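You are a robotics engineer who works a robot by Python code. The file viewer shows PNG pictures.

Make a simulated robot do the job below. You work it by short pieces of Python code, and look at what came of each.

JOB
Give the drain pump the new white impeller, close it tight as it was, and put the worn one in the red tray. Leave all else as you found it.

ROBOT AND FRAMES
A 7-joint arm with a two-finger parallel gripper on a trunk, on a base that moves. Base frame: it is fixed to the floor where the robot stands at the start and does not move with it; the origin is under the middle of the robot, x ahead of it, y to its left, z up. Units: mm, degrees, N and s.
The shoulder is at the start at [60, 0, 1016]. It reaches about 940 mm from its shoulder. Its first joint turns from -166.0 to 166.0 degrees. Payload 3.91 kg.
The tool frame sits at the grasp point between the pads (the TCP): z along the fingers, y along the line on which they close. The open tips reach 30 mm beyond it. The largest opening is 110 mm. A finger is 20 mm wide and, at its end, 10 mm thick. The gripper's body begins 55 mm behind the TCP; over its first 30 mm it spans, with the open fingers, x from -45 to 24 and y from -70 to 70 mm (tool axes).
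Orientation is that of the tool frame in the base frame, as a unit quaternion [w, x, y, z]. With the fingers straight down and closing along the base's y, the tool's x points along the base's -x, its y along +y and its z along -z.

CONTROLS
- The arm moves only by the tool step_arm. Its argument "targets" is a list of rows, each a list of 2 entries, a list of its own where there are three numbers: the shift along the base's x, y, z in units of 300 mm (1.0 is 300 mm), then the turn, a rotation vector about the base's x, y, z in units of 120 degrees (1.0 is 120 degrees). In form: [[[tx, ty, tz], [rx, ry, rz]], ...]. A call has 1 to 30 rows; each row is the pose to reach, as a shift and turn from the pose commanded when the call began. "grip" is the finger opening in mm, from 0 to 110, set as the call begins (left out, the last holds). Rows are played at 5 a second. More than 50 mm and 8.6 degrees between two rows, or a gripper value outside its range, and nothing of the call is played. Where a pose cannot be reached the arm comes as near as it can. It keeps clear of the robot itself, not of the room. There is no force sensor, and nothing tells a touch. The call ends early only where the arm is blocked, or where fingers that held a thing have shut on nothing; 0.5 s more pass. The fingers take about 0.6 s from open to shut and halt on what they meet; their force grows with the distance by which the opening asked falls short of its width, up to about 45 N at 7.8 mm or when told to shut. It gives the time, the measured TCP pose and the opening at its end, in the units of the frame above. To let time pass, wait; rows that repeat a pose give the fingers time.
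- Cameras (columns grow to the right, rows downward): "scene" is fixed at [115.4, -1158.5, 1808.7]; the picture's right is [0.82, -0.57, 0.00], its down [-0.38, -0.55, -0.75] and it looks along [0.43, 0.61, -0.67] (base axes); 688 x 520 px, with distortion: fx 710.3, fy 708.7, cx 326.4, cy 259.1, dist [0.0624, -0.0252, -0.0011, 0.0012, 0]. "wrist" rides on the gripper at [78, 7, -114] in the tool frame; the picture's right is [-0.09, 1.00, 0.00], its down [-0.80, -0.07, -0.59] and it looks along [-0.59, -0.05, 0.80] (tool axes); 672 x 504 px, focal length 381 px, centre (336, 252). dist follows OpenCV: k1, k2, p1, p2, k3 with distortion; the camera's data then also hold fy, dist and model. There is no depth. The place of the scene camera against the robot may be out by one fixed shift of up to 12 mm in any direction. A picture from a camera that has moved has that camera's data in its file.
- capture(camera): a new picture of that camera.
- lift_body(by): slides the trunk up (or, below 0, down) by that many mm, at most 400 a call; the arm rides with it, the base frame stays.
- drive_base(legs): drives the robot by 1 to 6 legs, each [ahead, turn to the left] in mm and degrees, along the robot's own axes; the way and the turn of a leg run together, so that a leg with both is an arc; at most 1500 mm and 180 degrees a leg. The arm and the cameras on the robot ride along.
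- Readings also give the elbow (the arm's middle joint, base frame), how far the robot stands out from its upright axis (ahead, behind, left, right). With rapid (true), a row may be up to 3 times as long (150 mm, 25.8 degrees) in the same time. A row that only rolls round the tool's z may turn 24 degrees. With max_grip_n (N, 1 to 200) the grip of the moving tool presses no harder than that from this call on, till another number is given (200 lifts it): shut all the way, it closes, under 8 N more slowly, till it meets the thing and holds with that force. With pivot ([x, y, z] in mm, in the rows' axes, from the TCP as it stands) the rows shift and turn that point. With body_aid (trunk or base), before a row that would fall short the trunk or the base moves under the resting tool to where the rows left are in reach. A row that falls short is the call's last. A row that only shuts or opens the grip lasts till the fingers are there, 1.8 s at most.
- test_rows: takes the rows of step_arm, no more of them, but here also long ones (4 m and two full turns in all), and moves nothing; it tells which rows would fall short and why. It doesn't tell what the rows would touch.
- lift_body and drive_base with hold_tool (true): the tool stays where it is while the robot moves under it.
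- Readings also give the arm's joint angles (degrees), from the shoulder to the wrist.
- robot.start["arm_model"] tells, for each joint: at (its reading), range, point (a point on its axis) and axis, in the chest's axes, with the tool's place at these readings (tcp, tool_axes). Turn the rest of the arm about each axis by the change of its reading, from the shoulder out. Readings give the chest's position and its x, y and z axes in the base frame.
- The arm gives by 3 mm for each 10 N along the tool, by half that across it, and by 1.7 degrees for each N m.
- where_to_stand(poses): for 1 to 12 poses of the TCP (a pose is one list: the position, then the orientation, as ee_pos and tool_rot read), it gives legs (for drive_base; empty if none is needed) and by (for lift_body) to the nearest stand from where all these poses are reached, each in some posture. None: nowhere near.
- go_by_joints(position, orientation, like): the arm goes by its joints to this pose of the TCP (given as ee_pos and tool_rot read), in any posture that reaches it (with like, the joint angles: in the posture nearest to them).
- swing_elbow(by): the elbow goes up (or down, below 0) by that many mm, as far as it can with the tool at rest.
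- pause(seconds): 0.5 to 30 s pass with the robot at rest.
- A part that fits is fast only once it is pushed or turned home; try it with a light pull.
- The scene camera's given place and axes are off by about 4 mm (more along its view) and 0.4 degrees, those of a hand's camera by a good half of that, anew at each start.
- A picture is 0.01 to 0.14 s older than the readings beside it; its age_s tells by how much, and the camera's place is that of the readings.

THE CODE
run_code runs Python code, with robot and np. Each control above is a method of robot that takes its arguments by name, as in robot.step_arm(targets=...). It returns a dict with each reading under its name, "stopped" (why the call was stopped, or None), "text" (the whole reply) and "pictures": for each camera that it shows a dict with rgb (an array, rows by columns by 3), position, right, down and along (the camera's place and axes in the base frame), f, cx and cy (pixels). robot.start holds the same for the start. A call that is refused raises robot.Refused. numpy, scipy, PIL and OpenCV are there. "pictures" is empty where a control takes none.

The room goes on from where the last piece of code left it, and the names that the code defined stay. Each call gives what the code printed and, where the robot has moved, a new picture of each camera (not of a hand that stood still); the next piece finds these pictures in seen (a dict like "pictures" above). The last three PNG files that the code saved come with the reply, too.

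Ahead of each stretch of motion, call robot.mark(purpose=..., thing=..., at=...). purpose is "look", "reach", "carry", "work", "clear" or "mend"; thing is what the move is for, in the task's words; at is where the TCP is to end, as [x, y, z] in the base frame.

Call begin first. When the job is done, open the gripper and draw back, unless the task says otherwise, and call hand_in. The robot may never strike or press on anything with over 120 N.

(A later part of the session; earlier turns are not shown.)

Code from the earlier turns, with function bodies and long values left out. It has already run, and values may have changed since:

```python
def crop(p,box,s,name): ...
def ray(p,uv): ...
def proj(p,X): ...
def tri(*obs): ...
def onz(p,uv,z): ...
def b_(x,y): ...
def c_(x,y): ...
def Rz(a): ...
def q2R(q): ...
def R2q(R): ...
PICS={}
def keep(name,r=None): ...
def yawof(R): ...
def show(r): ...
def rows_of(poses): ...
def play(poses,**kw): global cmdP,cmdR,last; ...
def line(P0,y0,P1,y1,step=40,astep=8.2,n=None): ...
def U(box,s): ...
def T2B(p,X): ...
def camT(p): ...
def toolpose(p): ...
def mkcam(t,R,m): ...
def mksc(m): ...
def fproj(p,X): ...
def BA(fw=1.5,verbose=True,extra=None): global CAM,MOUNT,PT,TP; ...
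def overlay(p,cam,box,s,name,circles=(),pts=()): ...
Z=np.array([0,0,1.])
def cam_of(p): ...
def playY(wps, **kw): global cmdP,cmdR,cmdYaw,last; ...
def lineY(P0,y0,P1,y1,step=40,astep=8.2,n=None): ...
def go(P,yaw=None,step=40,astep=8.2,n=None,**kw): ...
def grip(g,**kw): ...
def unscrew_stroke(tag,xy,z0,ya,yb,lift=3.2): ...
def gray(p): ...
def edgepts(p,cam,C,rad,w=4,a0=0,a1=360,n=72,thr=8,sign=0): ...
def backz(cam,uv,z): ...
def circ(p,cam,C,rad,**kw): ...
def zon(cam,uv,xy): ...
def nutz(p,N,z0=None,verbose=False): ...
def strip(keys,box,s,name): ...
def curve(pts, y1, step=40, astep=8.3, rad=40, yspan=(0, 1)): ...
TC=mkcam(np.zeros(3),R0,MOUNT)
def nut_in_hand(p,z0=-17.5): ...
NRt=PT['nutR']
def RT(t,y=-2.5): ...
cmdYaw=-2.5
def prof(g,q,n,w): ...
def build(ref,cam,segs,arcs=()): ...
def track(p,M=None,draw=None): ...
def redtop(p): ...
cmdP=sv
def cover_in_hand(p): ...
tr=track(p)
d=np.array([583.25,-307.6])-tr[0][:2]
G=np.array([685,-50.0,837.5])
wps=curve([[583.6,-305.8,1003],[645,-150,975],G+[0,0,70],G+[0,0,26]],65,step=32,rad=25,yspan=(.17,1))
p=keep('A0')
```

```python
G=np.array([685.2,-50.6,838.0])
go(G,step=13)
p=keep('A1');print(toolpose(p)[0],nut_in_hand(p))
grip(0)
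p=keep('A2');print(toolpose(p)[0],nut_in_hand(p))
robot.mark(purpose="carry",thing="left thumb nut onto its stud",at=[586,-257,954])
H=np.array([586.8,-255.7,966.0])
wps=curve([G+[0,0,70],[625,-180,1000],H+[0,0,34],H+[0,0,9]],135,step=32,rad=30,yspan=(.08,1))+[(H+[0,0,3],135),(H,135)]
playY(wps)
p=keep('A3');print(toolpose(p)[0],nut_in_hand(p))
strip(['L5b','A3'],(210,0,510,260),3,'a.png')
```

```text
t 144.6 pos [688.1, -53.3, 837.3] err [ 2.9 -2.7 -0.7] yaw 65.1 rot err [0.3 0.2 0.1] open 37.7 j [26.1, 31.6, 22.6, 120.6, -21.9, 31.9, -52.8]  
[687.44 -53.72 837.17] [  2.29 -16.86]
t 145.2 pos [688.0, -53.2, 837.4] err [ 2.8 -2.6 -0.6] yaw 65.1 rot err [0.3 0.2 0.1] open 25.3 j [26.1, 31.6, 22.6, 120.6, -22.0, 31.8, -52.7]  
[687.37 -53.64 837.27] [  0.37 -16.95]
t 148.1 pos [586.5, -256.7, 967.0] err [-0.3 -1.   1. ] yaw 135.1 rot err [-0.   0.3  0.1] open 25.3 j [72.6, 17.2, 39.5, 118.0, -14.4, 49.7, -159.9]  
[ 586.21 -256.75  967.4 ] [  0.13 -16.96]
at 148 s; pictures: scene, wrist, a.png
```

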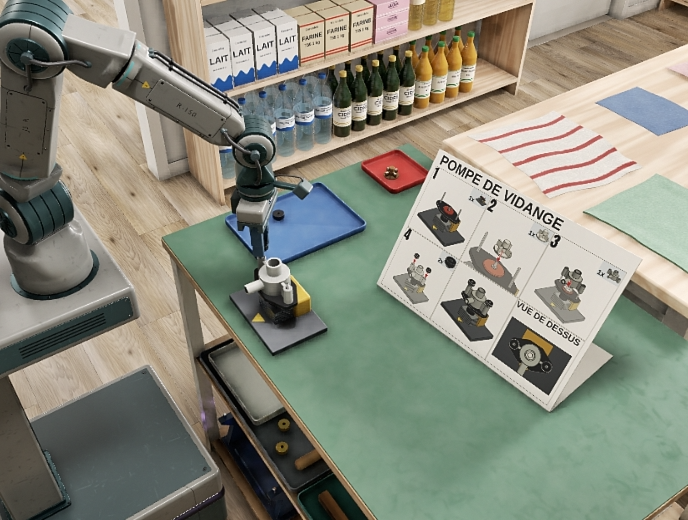

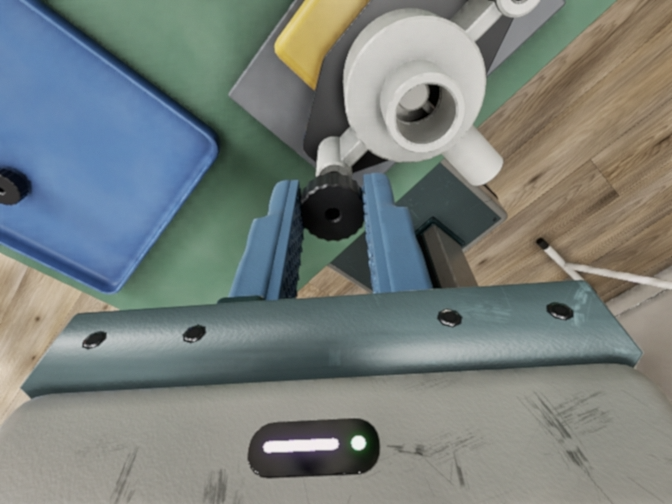

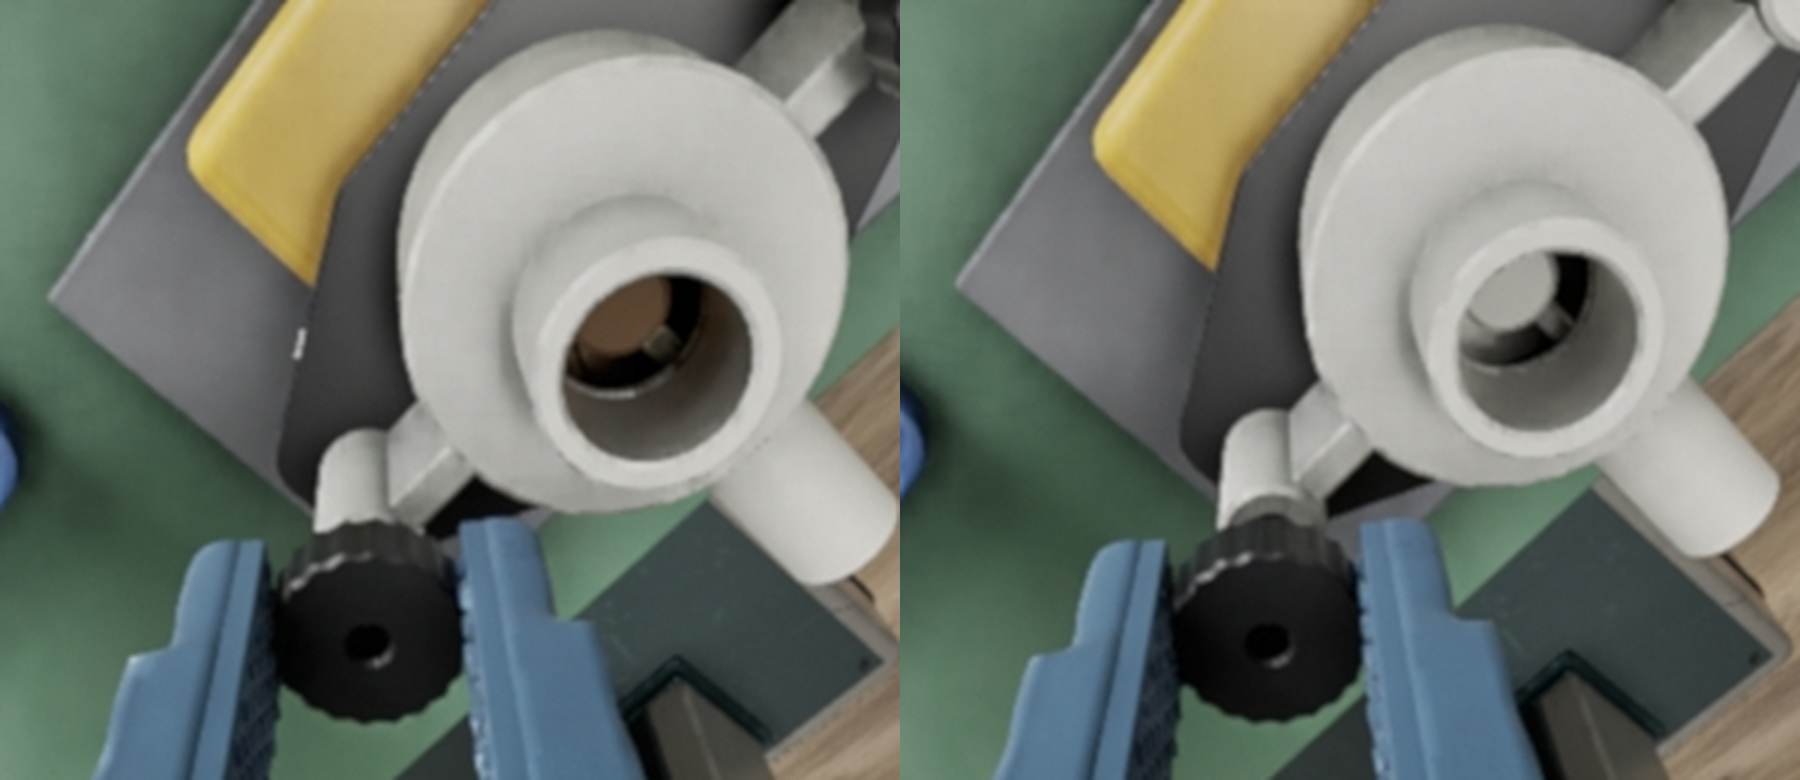

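```python
uL=U((210,0),3)
SEGL=[(uL(52,298),uL(275,475),812),(uL(49,295),uL(248,5),812),(uL(340,185),uL(488,5),882.6),(uL(336,195),uL(318,280),882.6),(uL(300,365),uL(283,435),882.6),
(uL(195,135),uL(285,5),852),(uL(200,182),uL(308,282),852),(uL(852,222),uL(898,130),882.6),(uL(470,527),uL(530,513),882.6)]
rp=(np.array([586.3,-257.1,956.2]),toolpose(PICS['L5b'])[1])
MODL=build(PICS['L5b'],mkcam(*rp,MOUNT),SEGL);print(len(MODL))
MODLc=build(PICS['L5b'],mkcam(*rp,MOUNT),SEGL,[(PT['inlet'],10.8,0,350),(PT['inlet']-24*Z,28.7,100,260)])
for k in ['w5','w7','L2a','L2b','L3a','L3b','L4a','L4b','L5a','L5b','A3']: print(k,track(PICS[k],MODL),track(PICS[k],MODLc)[0],nut_in_hand(PICS[k]))
```

```text
85
w5 (array([ 586.38, -256.61,  950.  ]), array([ -0.21,  -0.17, 149.81]), 54, 0.19) [ 586.23 -256.68  948.94] [  0.07 -16.04]
w7 (array([ 586.99, -256.85,  948.33]), array([  0.2 ,  -0.37, 119.98]), 76, 0.25) [ 586.69 -256.99  950.5 ] [  0.11 -16.01]
L2a (array([ 586.15, -256.38,  951.26]), array([ -0.08,  -0.48, 144.67]), 63, 0.27) [ 586.27 -256.62  950.74] [  0.19 -17.48]
L2b (array([ 586.43, -256.78,  953.  ]), array([ -0.17,  -0.18, 134.94]), 76, 0.13) [ 586.2  -256.63  951.98] [  0.2  -17.51]
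L3a (array([ 585.76, -256.08,  950.33]), array([ -0.37,  -0.26, 144.41]), 68, 0.25) [ 586.   -256.32  950.05] [  0.07 -16.63]
L3b (array([ 587.09, -256.01,  956.32]), array([  0.07,   1.01, 135.17]), 82, 0.18) [ 586.06 -256.38  951.44] [  0.16 -16.69]
L4a (array([ 583.34, -255.  ,  943.73]), array([ -1.67,  -0.5 , 144.69]), 68, 0.18) [ 586.36 -256.38  952.3 ] [  0.14 -17.59]
L4b (array([ 587.01, -256.69,  956.14]), array([  0.29,   0.34, 134.89]), 85, 0.14) [ 586.48 -256.66  953.75] [  0.19 -17.61]
L5a (array([ 586.28, -256.63,  953.19]), array([ -0.04,  -0.34, 144.51]), 67, 0.21) [ 586.32 -256.6   952.42] [ -0.06 -16.83]
L5b (array([ 586.32, -257.12,  956.24]), array([  0.04,  -0.31, 135.07]), 85, 0.01) [ 586.3  -257.08  956.22] [  0.11 -16.79]
A3 (array([ 586.36, -256.69,  965.93]), array([  0.26,   0.  , 135.11]), 82, 0.16) [ 586.17 -256.72  964.66] [  0.13 -16.96]
at 148 s; pictures: none, as the robot has not moved
```

```python
playY([([586.7,-255.7,z],135) for z in (963.5,961,958.5,956)])
p=keep('A4');print(track(p,MODLc),toolpose(p)[0],nut_in_hand(p))
if toolpose(p)[0][2]<958.5:
    playY([([586.7,-255.7,z],135) for z in (953.5,951.3)])
    p=keep('A5');print(track(p,MODLc),toolpose(p)[0],nut_in_hand(p),nutz(p,PT['nutL'],936.5))
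strip(['L4b',p],(210,0,510,260),3,'a.png')
```

```text
t 149.2 pos [586.3, -255.9, 955.1] err [-0.4 -0.2 -0.9] yaw 135.0 rot err [-0.   0.3 -0. ] open 25.3 j [72.0, 18.1, 39.0, 118.8, -15.3, 48.0, -159.1]  
(array([ 585.65, -255.95,  954.49]), array([  0.06,  -0.13, 135.12]), 120, 0.19) [ 585.98 -255.61  955.32] [  0.18 -16.99]
t 149.8 pos [587.1, -257.3, 952.7] err [ 0.4 -1.6  1.4] yaw 135.0 rot err [-0.2  0.2 -0. ] open 25.3 j [71.6, 18.5, 38.7, 118.9, -15.9, 47.7, -158.5]  
(array([ 586.06, -256.54,  951.86]), array([  0.08,  -0.07, 135.14]), 109, 0.18) [ 586.68 -256.38  953.  ] [  0.21 -17.13] (array([  0.12,   0.36, 935.53]), 60, 24)
at 150 s; pictures: scene, wrist, a.png
```

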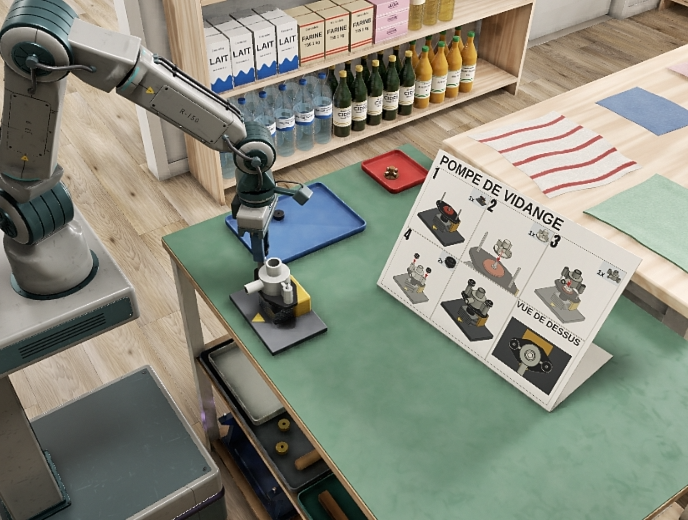

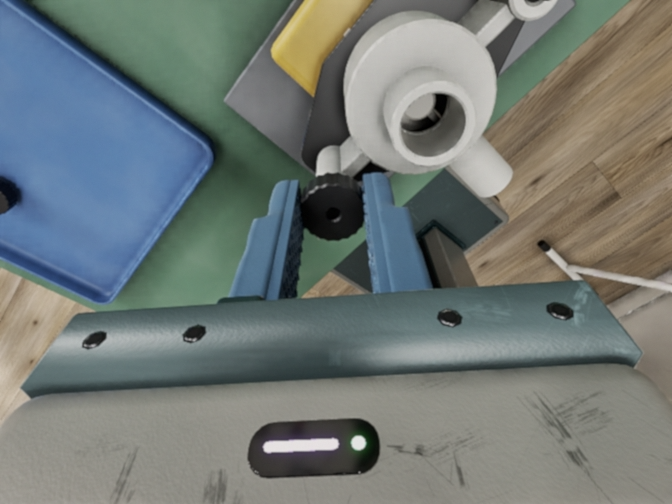

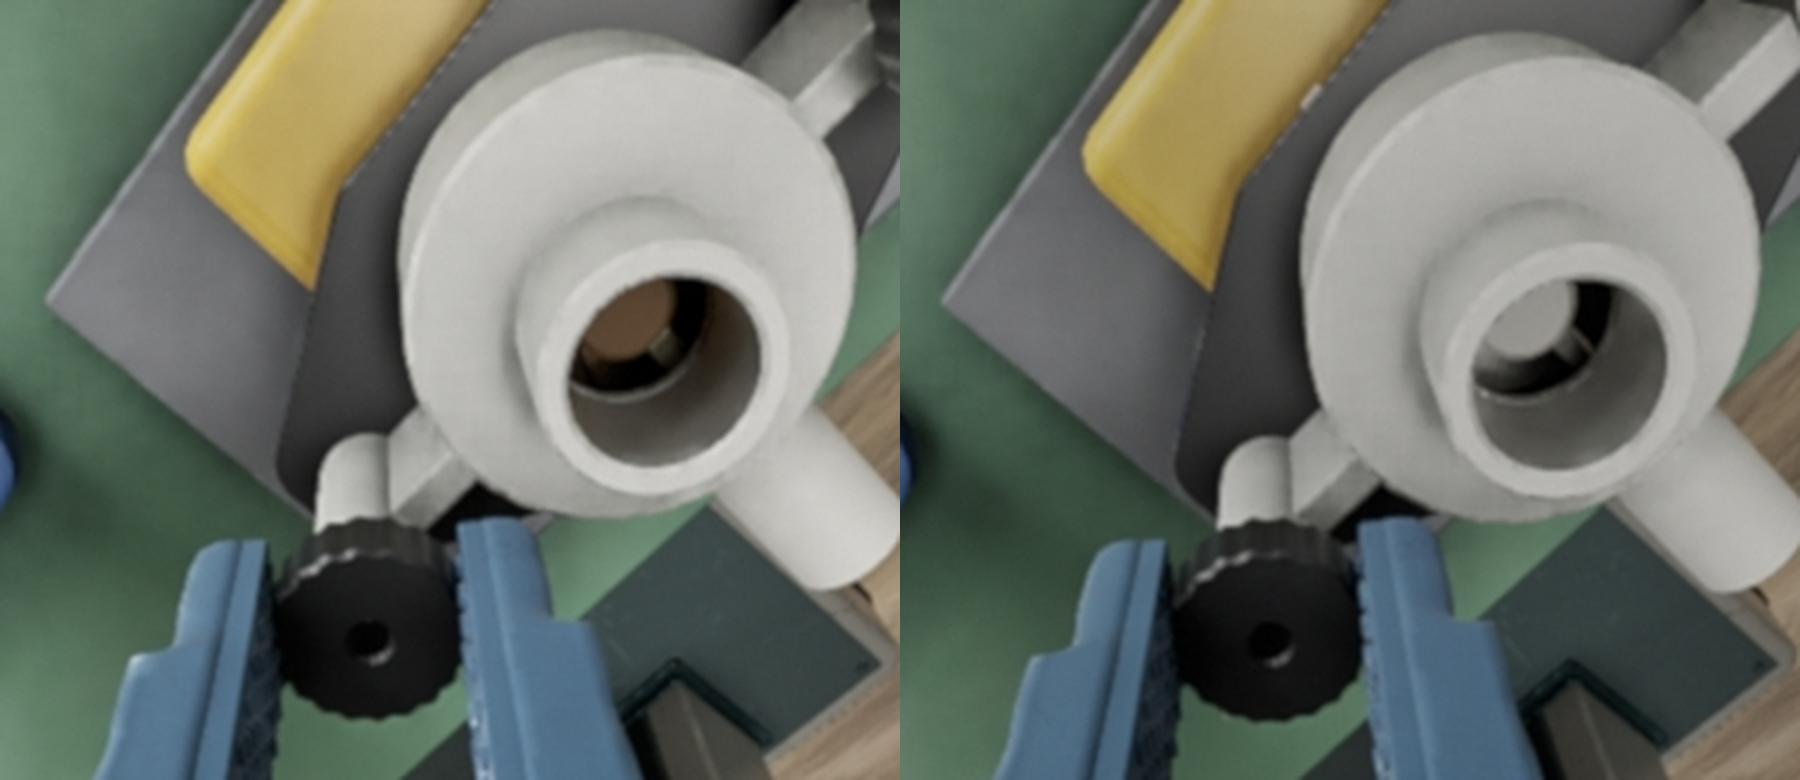

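```python
def phase(p):
    y,z=nut_in_hand(p)
    E=edgepts(p,TC,[0,y,z],12.8,a0=-54,a1=54,n=108,sign=1,w=2.5)
    X=backz(TC,E,z)[:,:2]-[0,y];a=np.arctan2(X[:,1],X[:,0]);r_=np.linalg.norm(X,axis=1)
    A=np.stack([np.ones_like(a),np.cos(a),np.sin(a),np.cos(20*a),np.sin(20*a)],1)
    c=np.linalg.lstsq(A,r_,rcond=None)[0]
    return round(float(np.degrees(np.arctan2(c[4],c[3]))/20),1),round(float(np.hypot(c[3],c[4])),2)
for k in ['w5','w6','w7','L2a','L2b','L3a','L3b','L4a','L4b','R1a','R1b','A3','A5']: print(k,phase(PICS[k]),end='; ')
print()
robot.mark(purpose="work",thing="left thumb nut: screw tight",at=[586,-257,950])
XYL=(586.9,-255.8)
go([XYL[0],XYL[1],950.0],-215,astep=23.5)
p=keep('S1b');print(track(p,MODLc),nut_in_hand(p),nutz(p,PT['nutL'],935.5),phase(p))
strip(['w5','L4a','S1b'],(295,135,370,250),6,'a.png')
```

```text
w5 (-8.3, 0.22); w6 (-7.9, 0.21); w7 (-8.1, 0.22); L2a (2.1, 0.21); L2b (2.2, 0.21); L3a (-7.1, 0.2); L3b (-7.8, 0.21); L4a (1.1, 0.2); L4b (0.7, 0.23); R1a (-5.3, 0.2); R1b (6.5, 0.22); A3 (3.9, 0.2); A5 (4.0, 0.18); 
t 153.2 pos [584.9, -256.4, 952.0] err [-2.  -0.6  2. ] yaw 144.8 rot err [-0.  -0.1 -0.2] open 25.3 j [16.7, 16.2, -25.0, 119.0, 9.3, 46.5, 167.9]  
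(array([ 585.96, -256.44,  950.56]), array([  0.08,  -0.4 , 144.42]), 107, 0.25) [  0.16 -17.2 ] (array([ -1.3 ,   0.69, 934.67]), 60, 30) (4.6, 0.19)
at 153 s; pictures: scene, wrist, a.png
```

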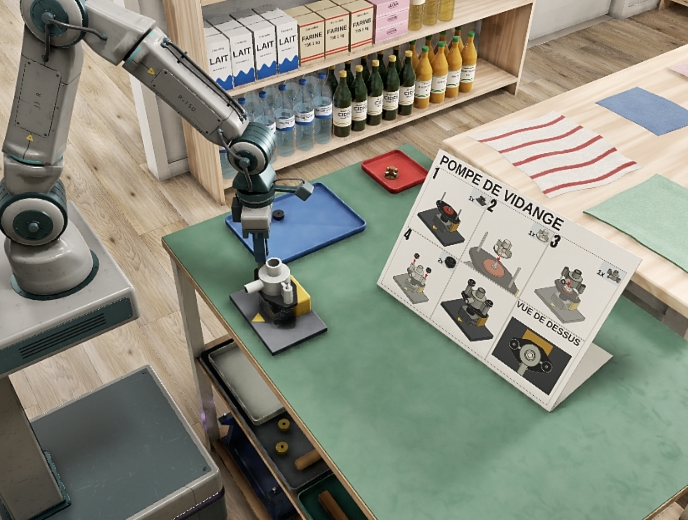

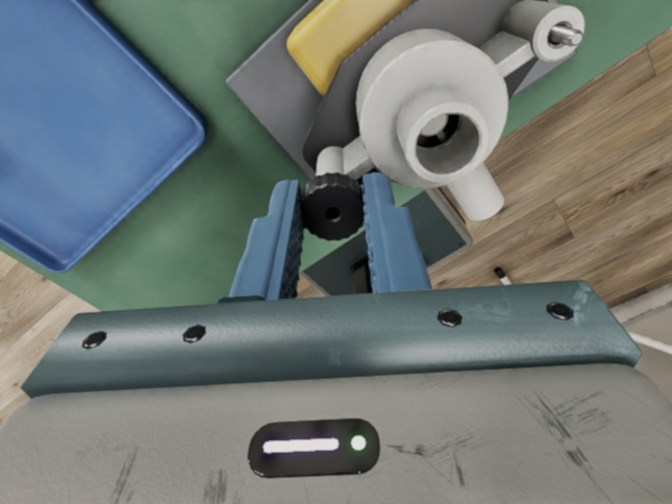

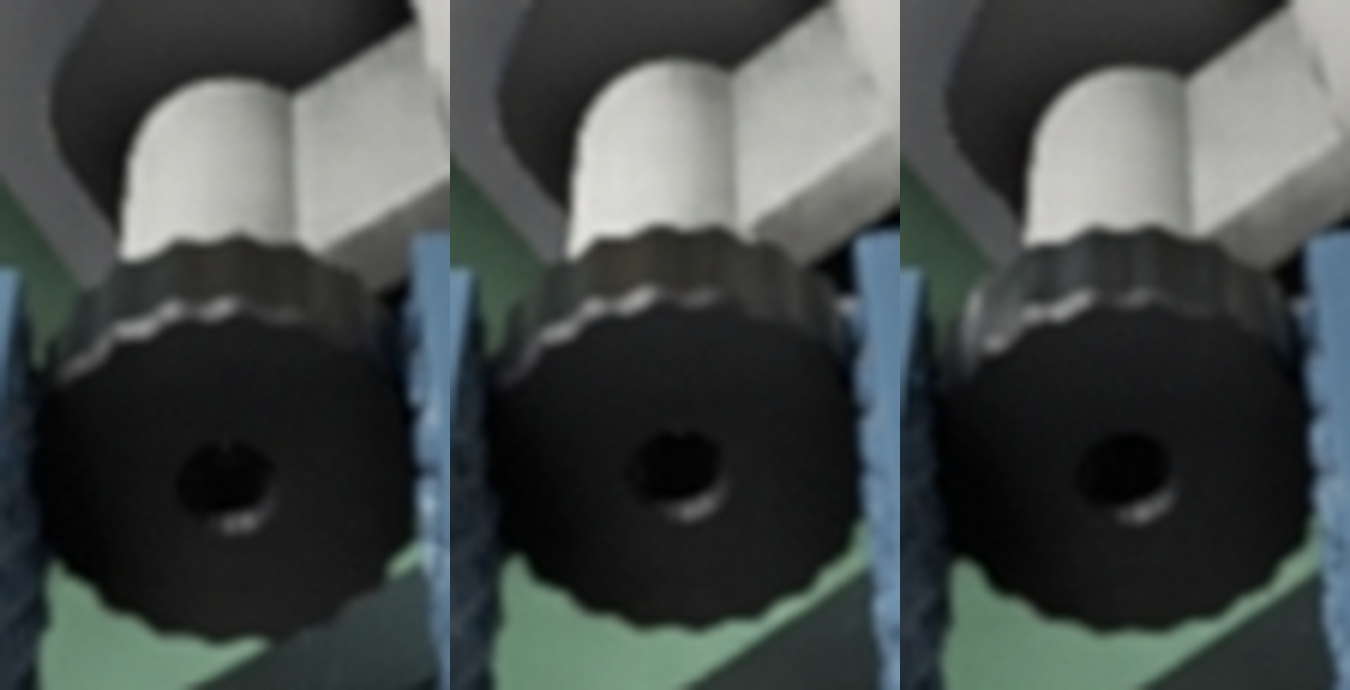

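```python
def screw_stroke(tag,xy,z0,ya,yb,Nn,zguess,f=15,drop=1.0):
    grip(34)
    go([xy[0],xy[1],z0],ya,astep=23.5)
    grip(0,max_grip_n=f)
    a=keep(tag+'a')
    go([xy[0],xy[1],z0-drop],yb,astep=23.5)
    b=keep(tag+'b')
    sl=(phase(b)[0]-phase(a)[0]+9)%18-9
    print(tag,'nut z',nutz(a,Nn,zguess)[0][2],nutz(b,Nn,zguess)[0][2],'phase',phase(a),phase(b),'slip',round(sl,1))
    return sl
sl=screw_stroke('S2',XYL,951.2,135,-214,PT['nutL'],934.5)
p=PICS['S2b']
overlay(p,cam_of(p),(200,0,620,290),3,'a.png',[(PT['nutL']+Z,13),(PT['inlet'],14),(NRt-5.5*Z,1.5)],[PT['c3']])
```

```text
t 154.0 pos [586.1, -257.5, 951.6] err [-0.8 -1.7  1.6] yaw 144.7 rot err [-0.  -0.1 -0.3] open 34.1 j [16.7, 16.3, -25.0, 119.1, 9.5, 46.3, 167.8]  
t 157.6 pos [586.0, -257.2, 950.0] err [-0.9 -1.4 -1.2] yaw 135.3 rot err [-0.2  0.2  0.3] open 34.1 j [70.6, 18.5, 37.5, 119.0, -15.4, 47.2, -159.3]  
t 158.6 pos [585.7, -257.7, 949.9] err [-1.2 -1.9 -1.3] yaw 134.8 rot err [-0.  -0.  -0.2] open 26.1 j [70.5, 18.5, 37.3, 119.0, -15.4, 47.2, -158.9]  
t 162.0 pos [588.2, -257.4, 951.1] err [ 1.3 -1.6  0.9] yaw 145.8 rot err [ 0.1 -0.1 -0.2] open 25.7 j [16.0, 16.6, -25.9, 119.2, 10.2, 46.1, 166.0]  
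S2 nut z 934.88 934.29 phase (-3.5, 0.2) (-2.8, 0.23) slip 0.7
at 162 s; pictures: scene, wrist, a.png
```

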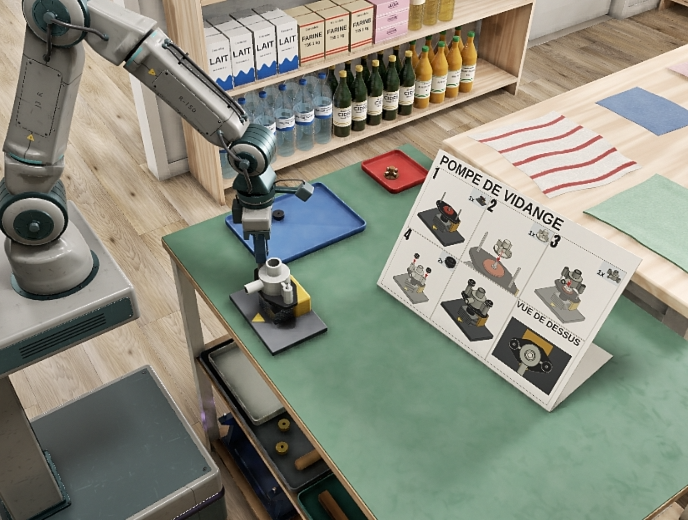

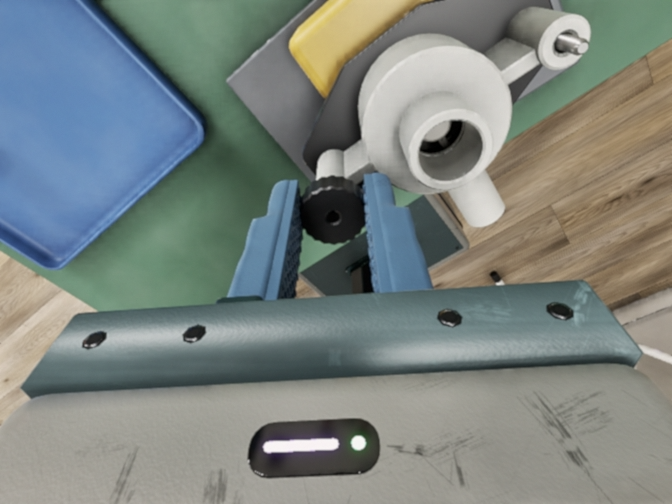

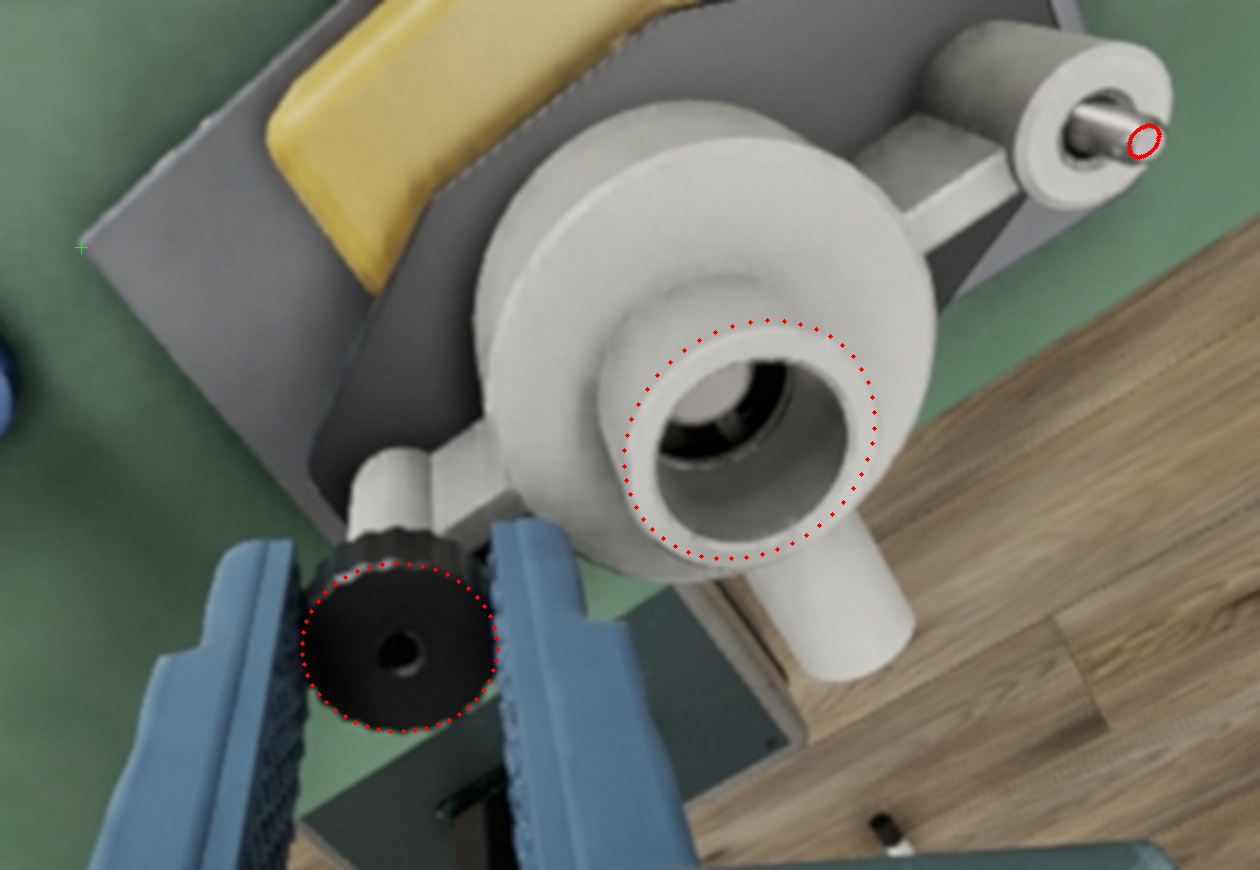

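```python
for i in (3,4):
    sl=screw_stroke('S%d'%i,XYL,951.2-.6*(i-2),135,-214,PT['nutL'],934)
    if abs(sl)>1.5: break
p=PICS['S%db'%i]
overlay(p,cam_of(p),(200,0,620,290),3,'a.png',[(PT['nutL'],13),(PT['inlet'],14),(NRt-5.5*Z,1.5)],[PT['c3']])
strip(['w5','S2b',p],(295,135,370,250),6,'b.png')
```

```text
t 162.6 pos [586.0, -257.5, 950.7] err [-0.9 -1.7  0.5] yaw 145.7 rot err [ 0.1 -0.1 -0.3] open 34.0 j [16.0, 16.4, -26.0, 119.2, 10.1, 46.3, 166.2]  
t 166.1 pos [585.8, -256.1, 949.6] err [-1.1 -0.3 -1. ] yaw 135.2 rot err [-0.   0.3  0.2] open 34.0 j [70.2, 18.3, 36.8, 119.1, -15.1, 47.2, -159.4]  
t 167.1 pos [586.2, -255.7, 949.5] err [-0.7  0.1 -1.1] yaw 135.2 rot err [-0.   0.3  0.2] open 26.4 j [71.8, 18.7, 38.9, 119.1, -16.1, 47.3, -158.4]  
t 170.6 pos [585.6, -257.5, 950.1] err [-1.3 -1.7  0.5] yaw 145.7 rot err [-0.  -0.1 -0.3] open 26.4 j [17.0, 16.5, -24.8, 119.3, 9.6, 46.0, 166.7]  
S3 nut z 933.78 933.45 phase (7.1, 0.2) (7.9, 0.19) slip 0.8
t 171.1 pos [585.7, -257.5, 950.1] err [-1.2 -1.7  0.5] yaw 146.2 rot err [-0.  -0.1  0.2] open 34.6 j [17.1, 16.5, -24.7, 119.3, 9.6, 46.0, 166.3]  
t 174.6 pos [586.9, -257.5, 951.5] err [ 0.  -1.7  1.5] yaw 135.2 rot err [-0.1  0.1  0.2] open 34.6 j [71.1, 18.7, 38.1, 119.0, -15.8, 47.2, -158.8]  
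t 175.5 pos [586.6, -258.0, 951.3] err [-0.3 -2.2  1.3] yaw 135.2 rot err [-0.1  0.1  0.2] open 25.6 j [71.1, 18.7, 38.1, 119.0, -15.8, 47.2, -158.9]  
t 179.1 pos [586.9, -256.8, 950.1] err [ 0.  -1.   1.1] yaw 145.6 rot err [ 0.  -0.4 -0.4] open 25.5 j [16.2, 16.6, -25.8, 119.3, 10.4, 45.9, 166.1]  
S4 nut z 933.6 932.72 phase (0.3, 0.21) (1.1, 0.21) slip 0.8
at 179 s; pictures: scene, wrist, a.png, b.png
```

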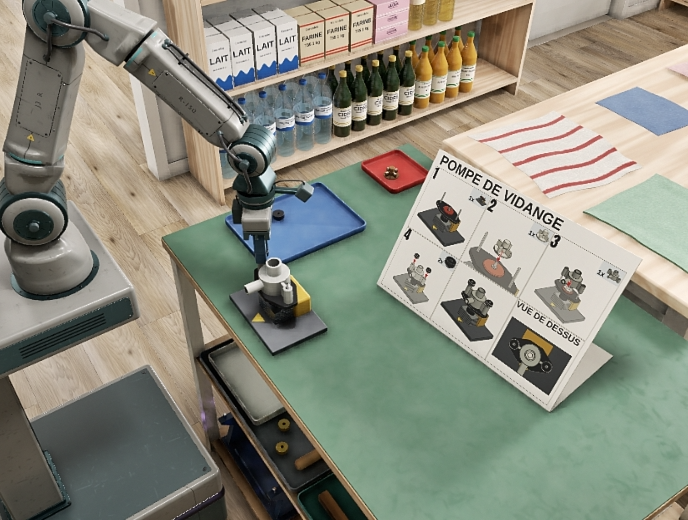

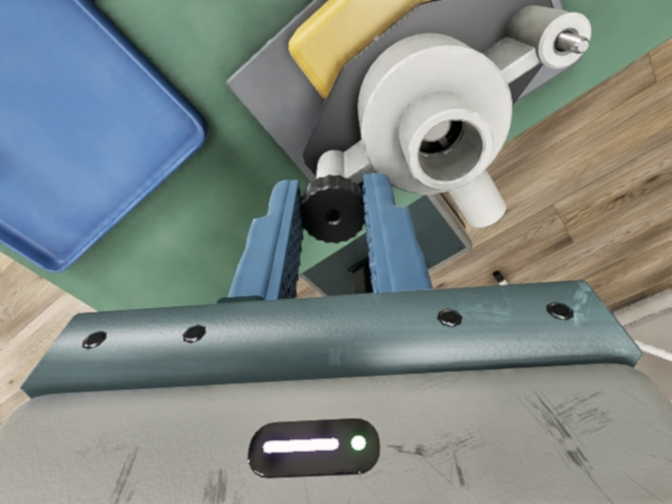

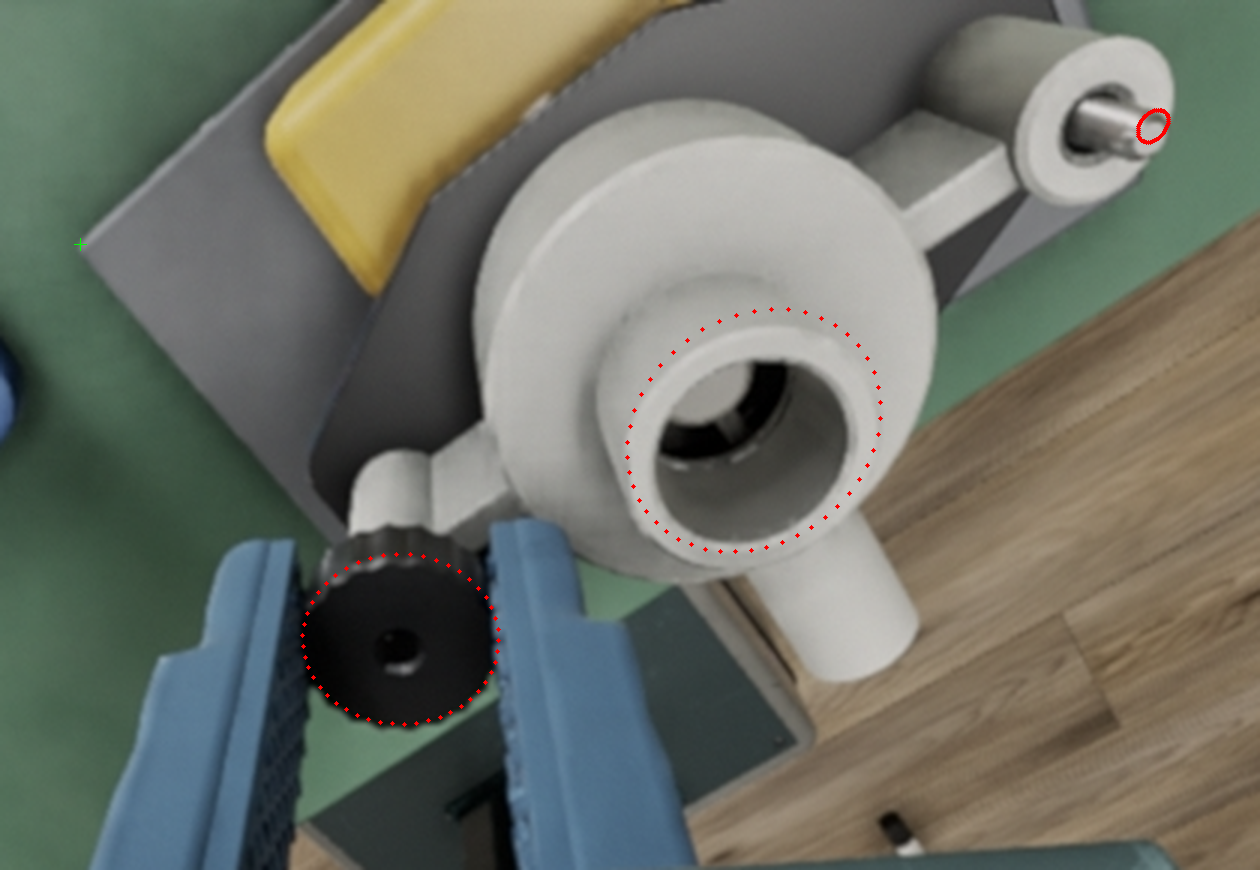

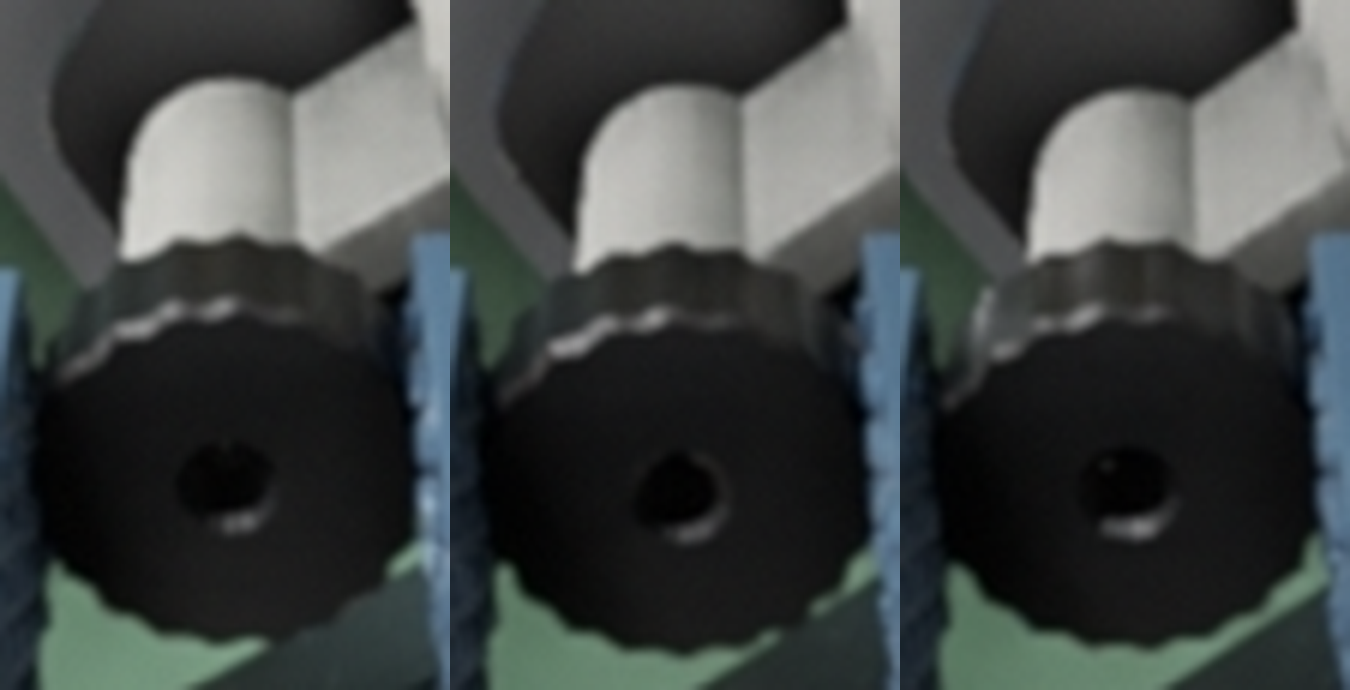

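```python
sl=screw_stroke('S5',XYL,949.5,-90,-170,PT['nutL'],933,drop=.2)
p=PICS['S5b']
overlay(p,cam_of(p),(200,0,660,290),3,'a.png',[(PT['nutL'],13),(PT['inlet'],14),(NRt-5.5*Z,1.5)],[PT['c3'],PT['c4']])
```

```text
t 179.7 pos [586.0, -257.4, 948.4] err [-0.9 -1.6 -0.6] yaw 146.0 rot err [ 0.1 -0.1  0. ] open 33.5 j [16.1, 16.6, -25.8, 119.3, 10.1, 46.1, 166.0]  
t 181.3 pos [586.6, -257.8, 949.4] err [-0.3 -2.  -0.1] yaw -89.7 rot err [-0.3 -0.   0.3] open 33.5 j [36.0, 15.1, -2.9, 119.3, 0.9, 45.4, 50.3]  
t 182.2 pos [587.0, -257.3, 949.4] err [ 0.1 -1.5 -0.1] yaw -90.0 rot err [-0.2 -0.1 -0. ] open 26.0 j [35.8, 15.1, -3.0, 119.3, 1.0, 45.4, 50.6]  
t 183.6 pos [587.2, -256.8, 949.5] err [ 0.3 -1.   0.2] yaw -169.8 rot err [0.1 0.4 0.2] open 25.6 j [22.5, 16.1, -18.3, 118.9, 6.6, 46.2, 125.0]  
S5 nut z 933.47 932.52 phase (3.4, 0.23) (-4.8, 0.2) slip -8.2
at 184 s; pictures: scene, wrist, a.png
```

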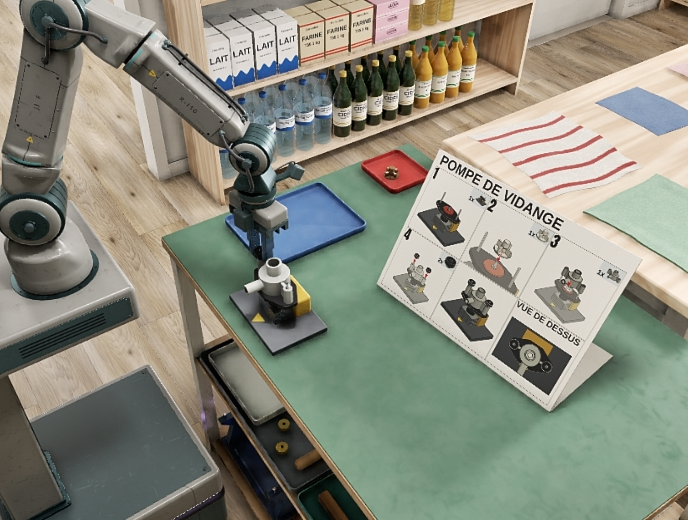

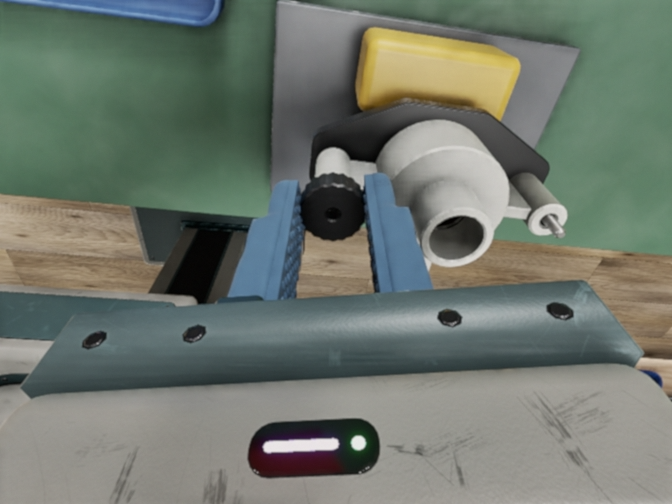

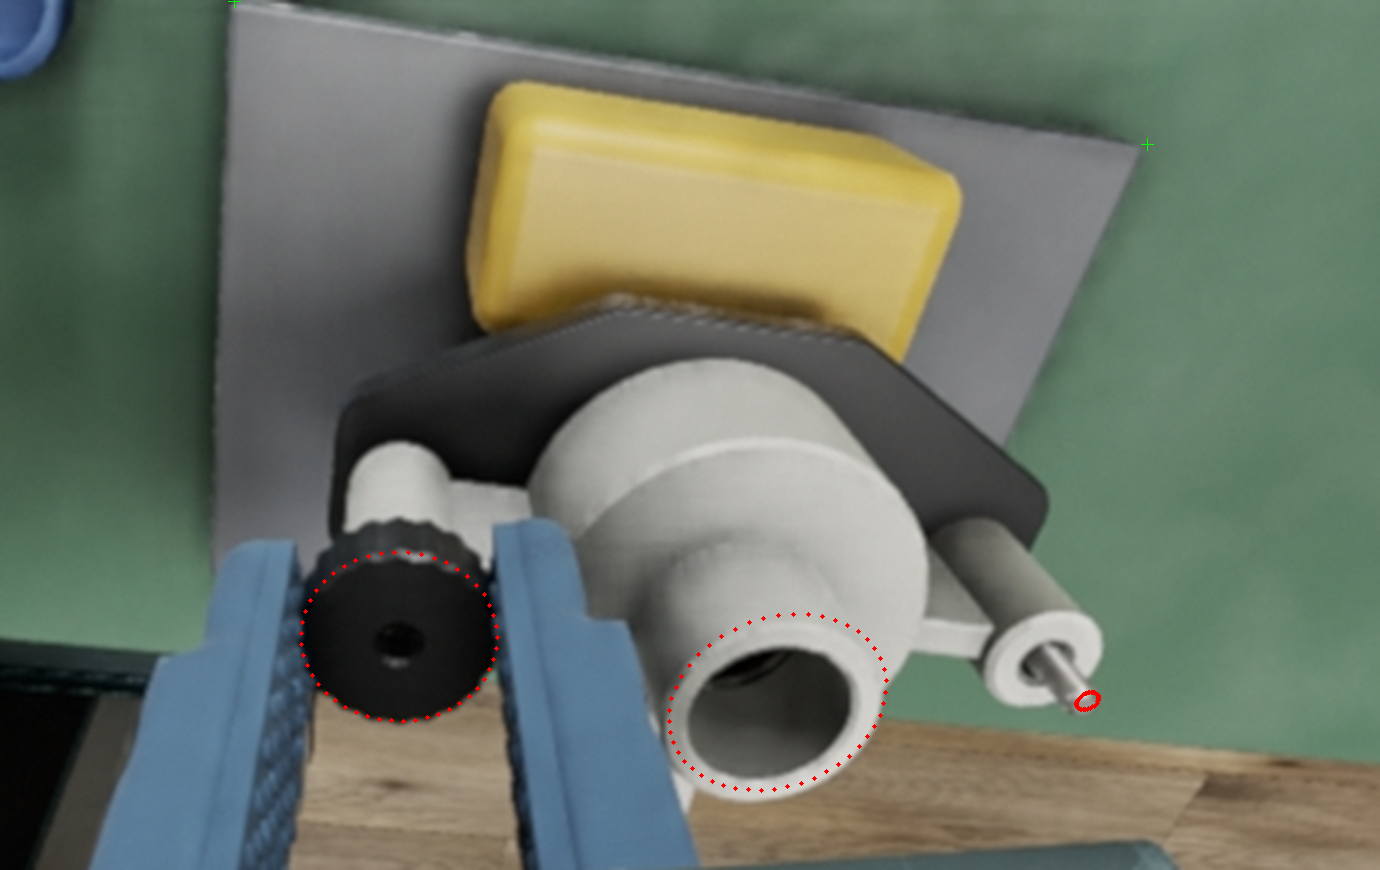

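```python
def wphase(p): return round((phase(p)[0]+yawof(toolpose(p)[1]))%18,1)
grip(0,max_grip_n=200)
p=keep('S6');print(wphase(PICS['S5b']),wphase(p))
go(cmdP,cmdYaw-12,astep=6.1)
p=keep('S7');print(phase(p),wphase(p))
overlay(p,cam_of(p),(200,0,660,290),3,'a.png',[(PT['nutL'],13),(PT['inlet'],14),(NRt-5.5*Z,1.5)],[PT['c3'],PT['c4']])
```

```text
t 184.3 pos [587.1, -256.8, 949.5] err [ 0.2 -1.   0.2] yaw -169.8 rot err [-0.1 -0.   0.2] open 24.9 j [22.5, 15.9, -18.3, 119.2, 6.7, 45.9, 125.1]  
5.5 5.4
t 185.2 pos [587.1, -256.8, 949.5] err [ 0.2 -1.   0.2] yaw 178.6 rot err [-0.1  0.1  0.6] open 24.9 j [20.5, 16.1, -20.5, 119.1, 7.6, 46.0, 135.6]  
(-4.5, 0.2) 12.1
at 185 s; pictures: scene, wrist, a.png
```

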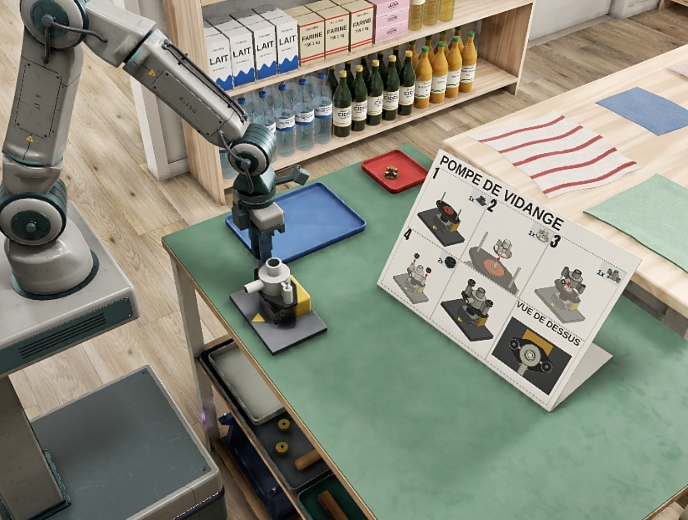

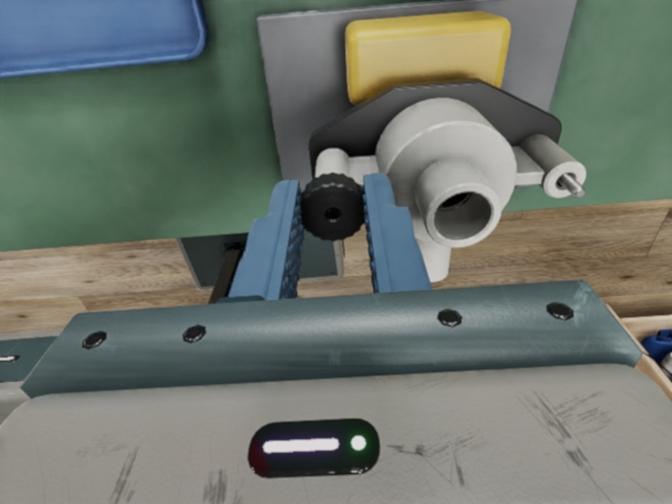

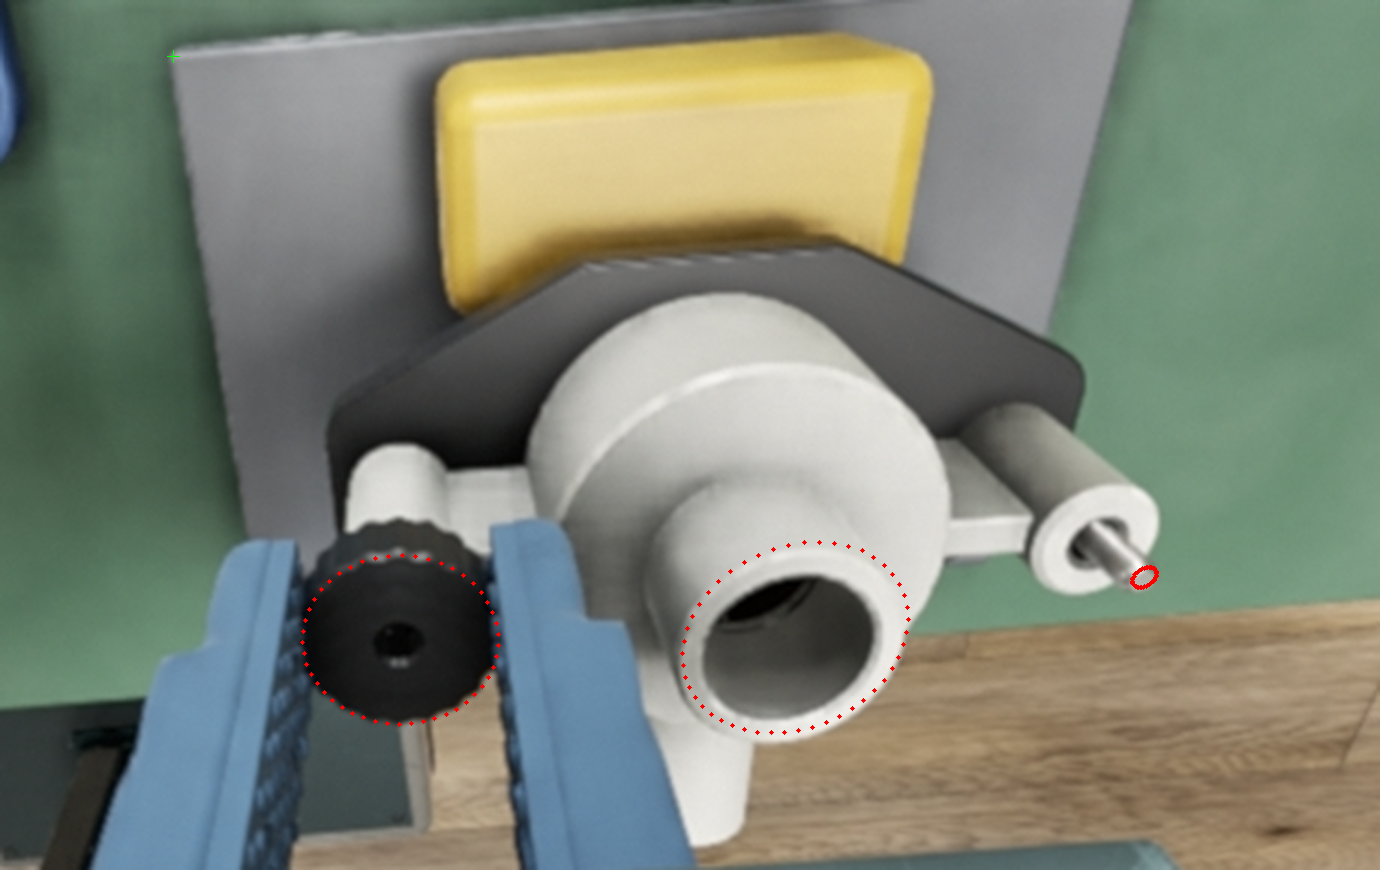

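```python
go(cmdP,cmdYaw-12,astep=6.1)
p=keep('S8');print(phase(p),wphase(p))
overlay(p,cam_of(p),(200,0,660,290),3,'a.png',[(PT['nutL'],13),(PT['inlet'],14),(NRt-5.5*Z,1.5)],[PT['c3'],PT['c4']])
```

```text
t 186.0 pos [587.1, -256.9, 949.4] err [ 0.2 -1.1  0.1] yaw 166.9 rot err [0.  0.1 0.9] open 25.2 j [18.5, 16.3, -22.9, 119.1, 8.7, 46.1, 146.5]  
(-4.1, 0.25) 0.8
at 186 s; pictures: scene, wrist, a.png
```

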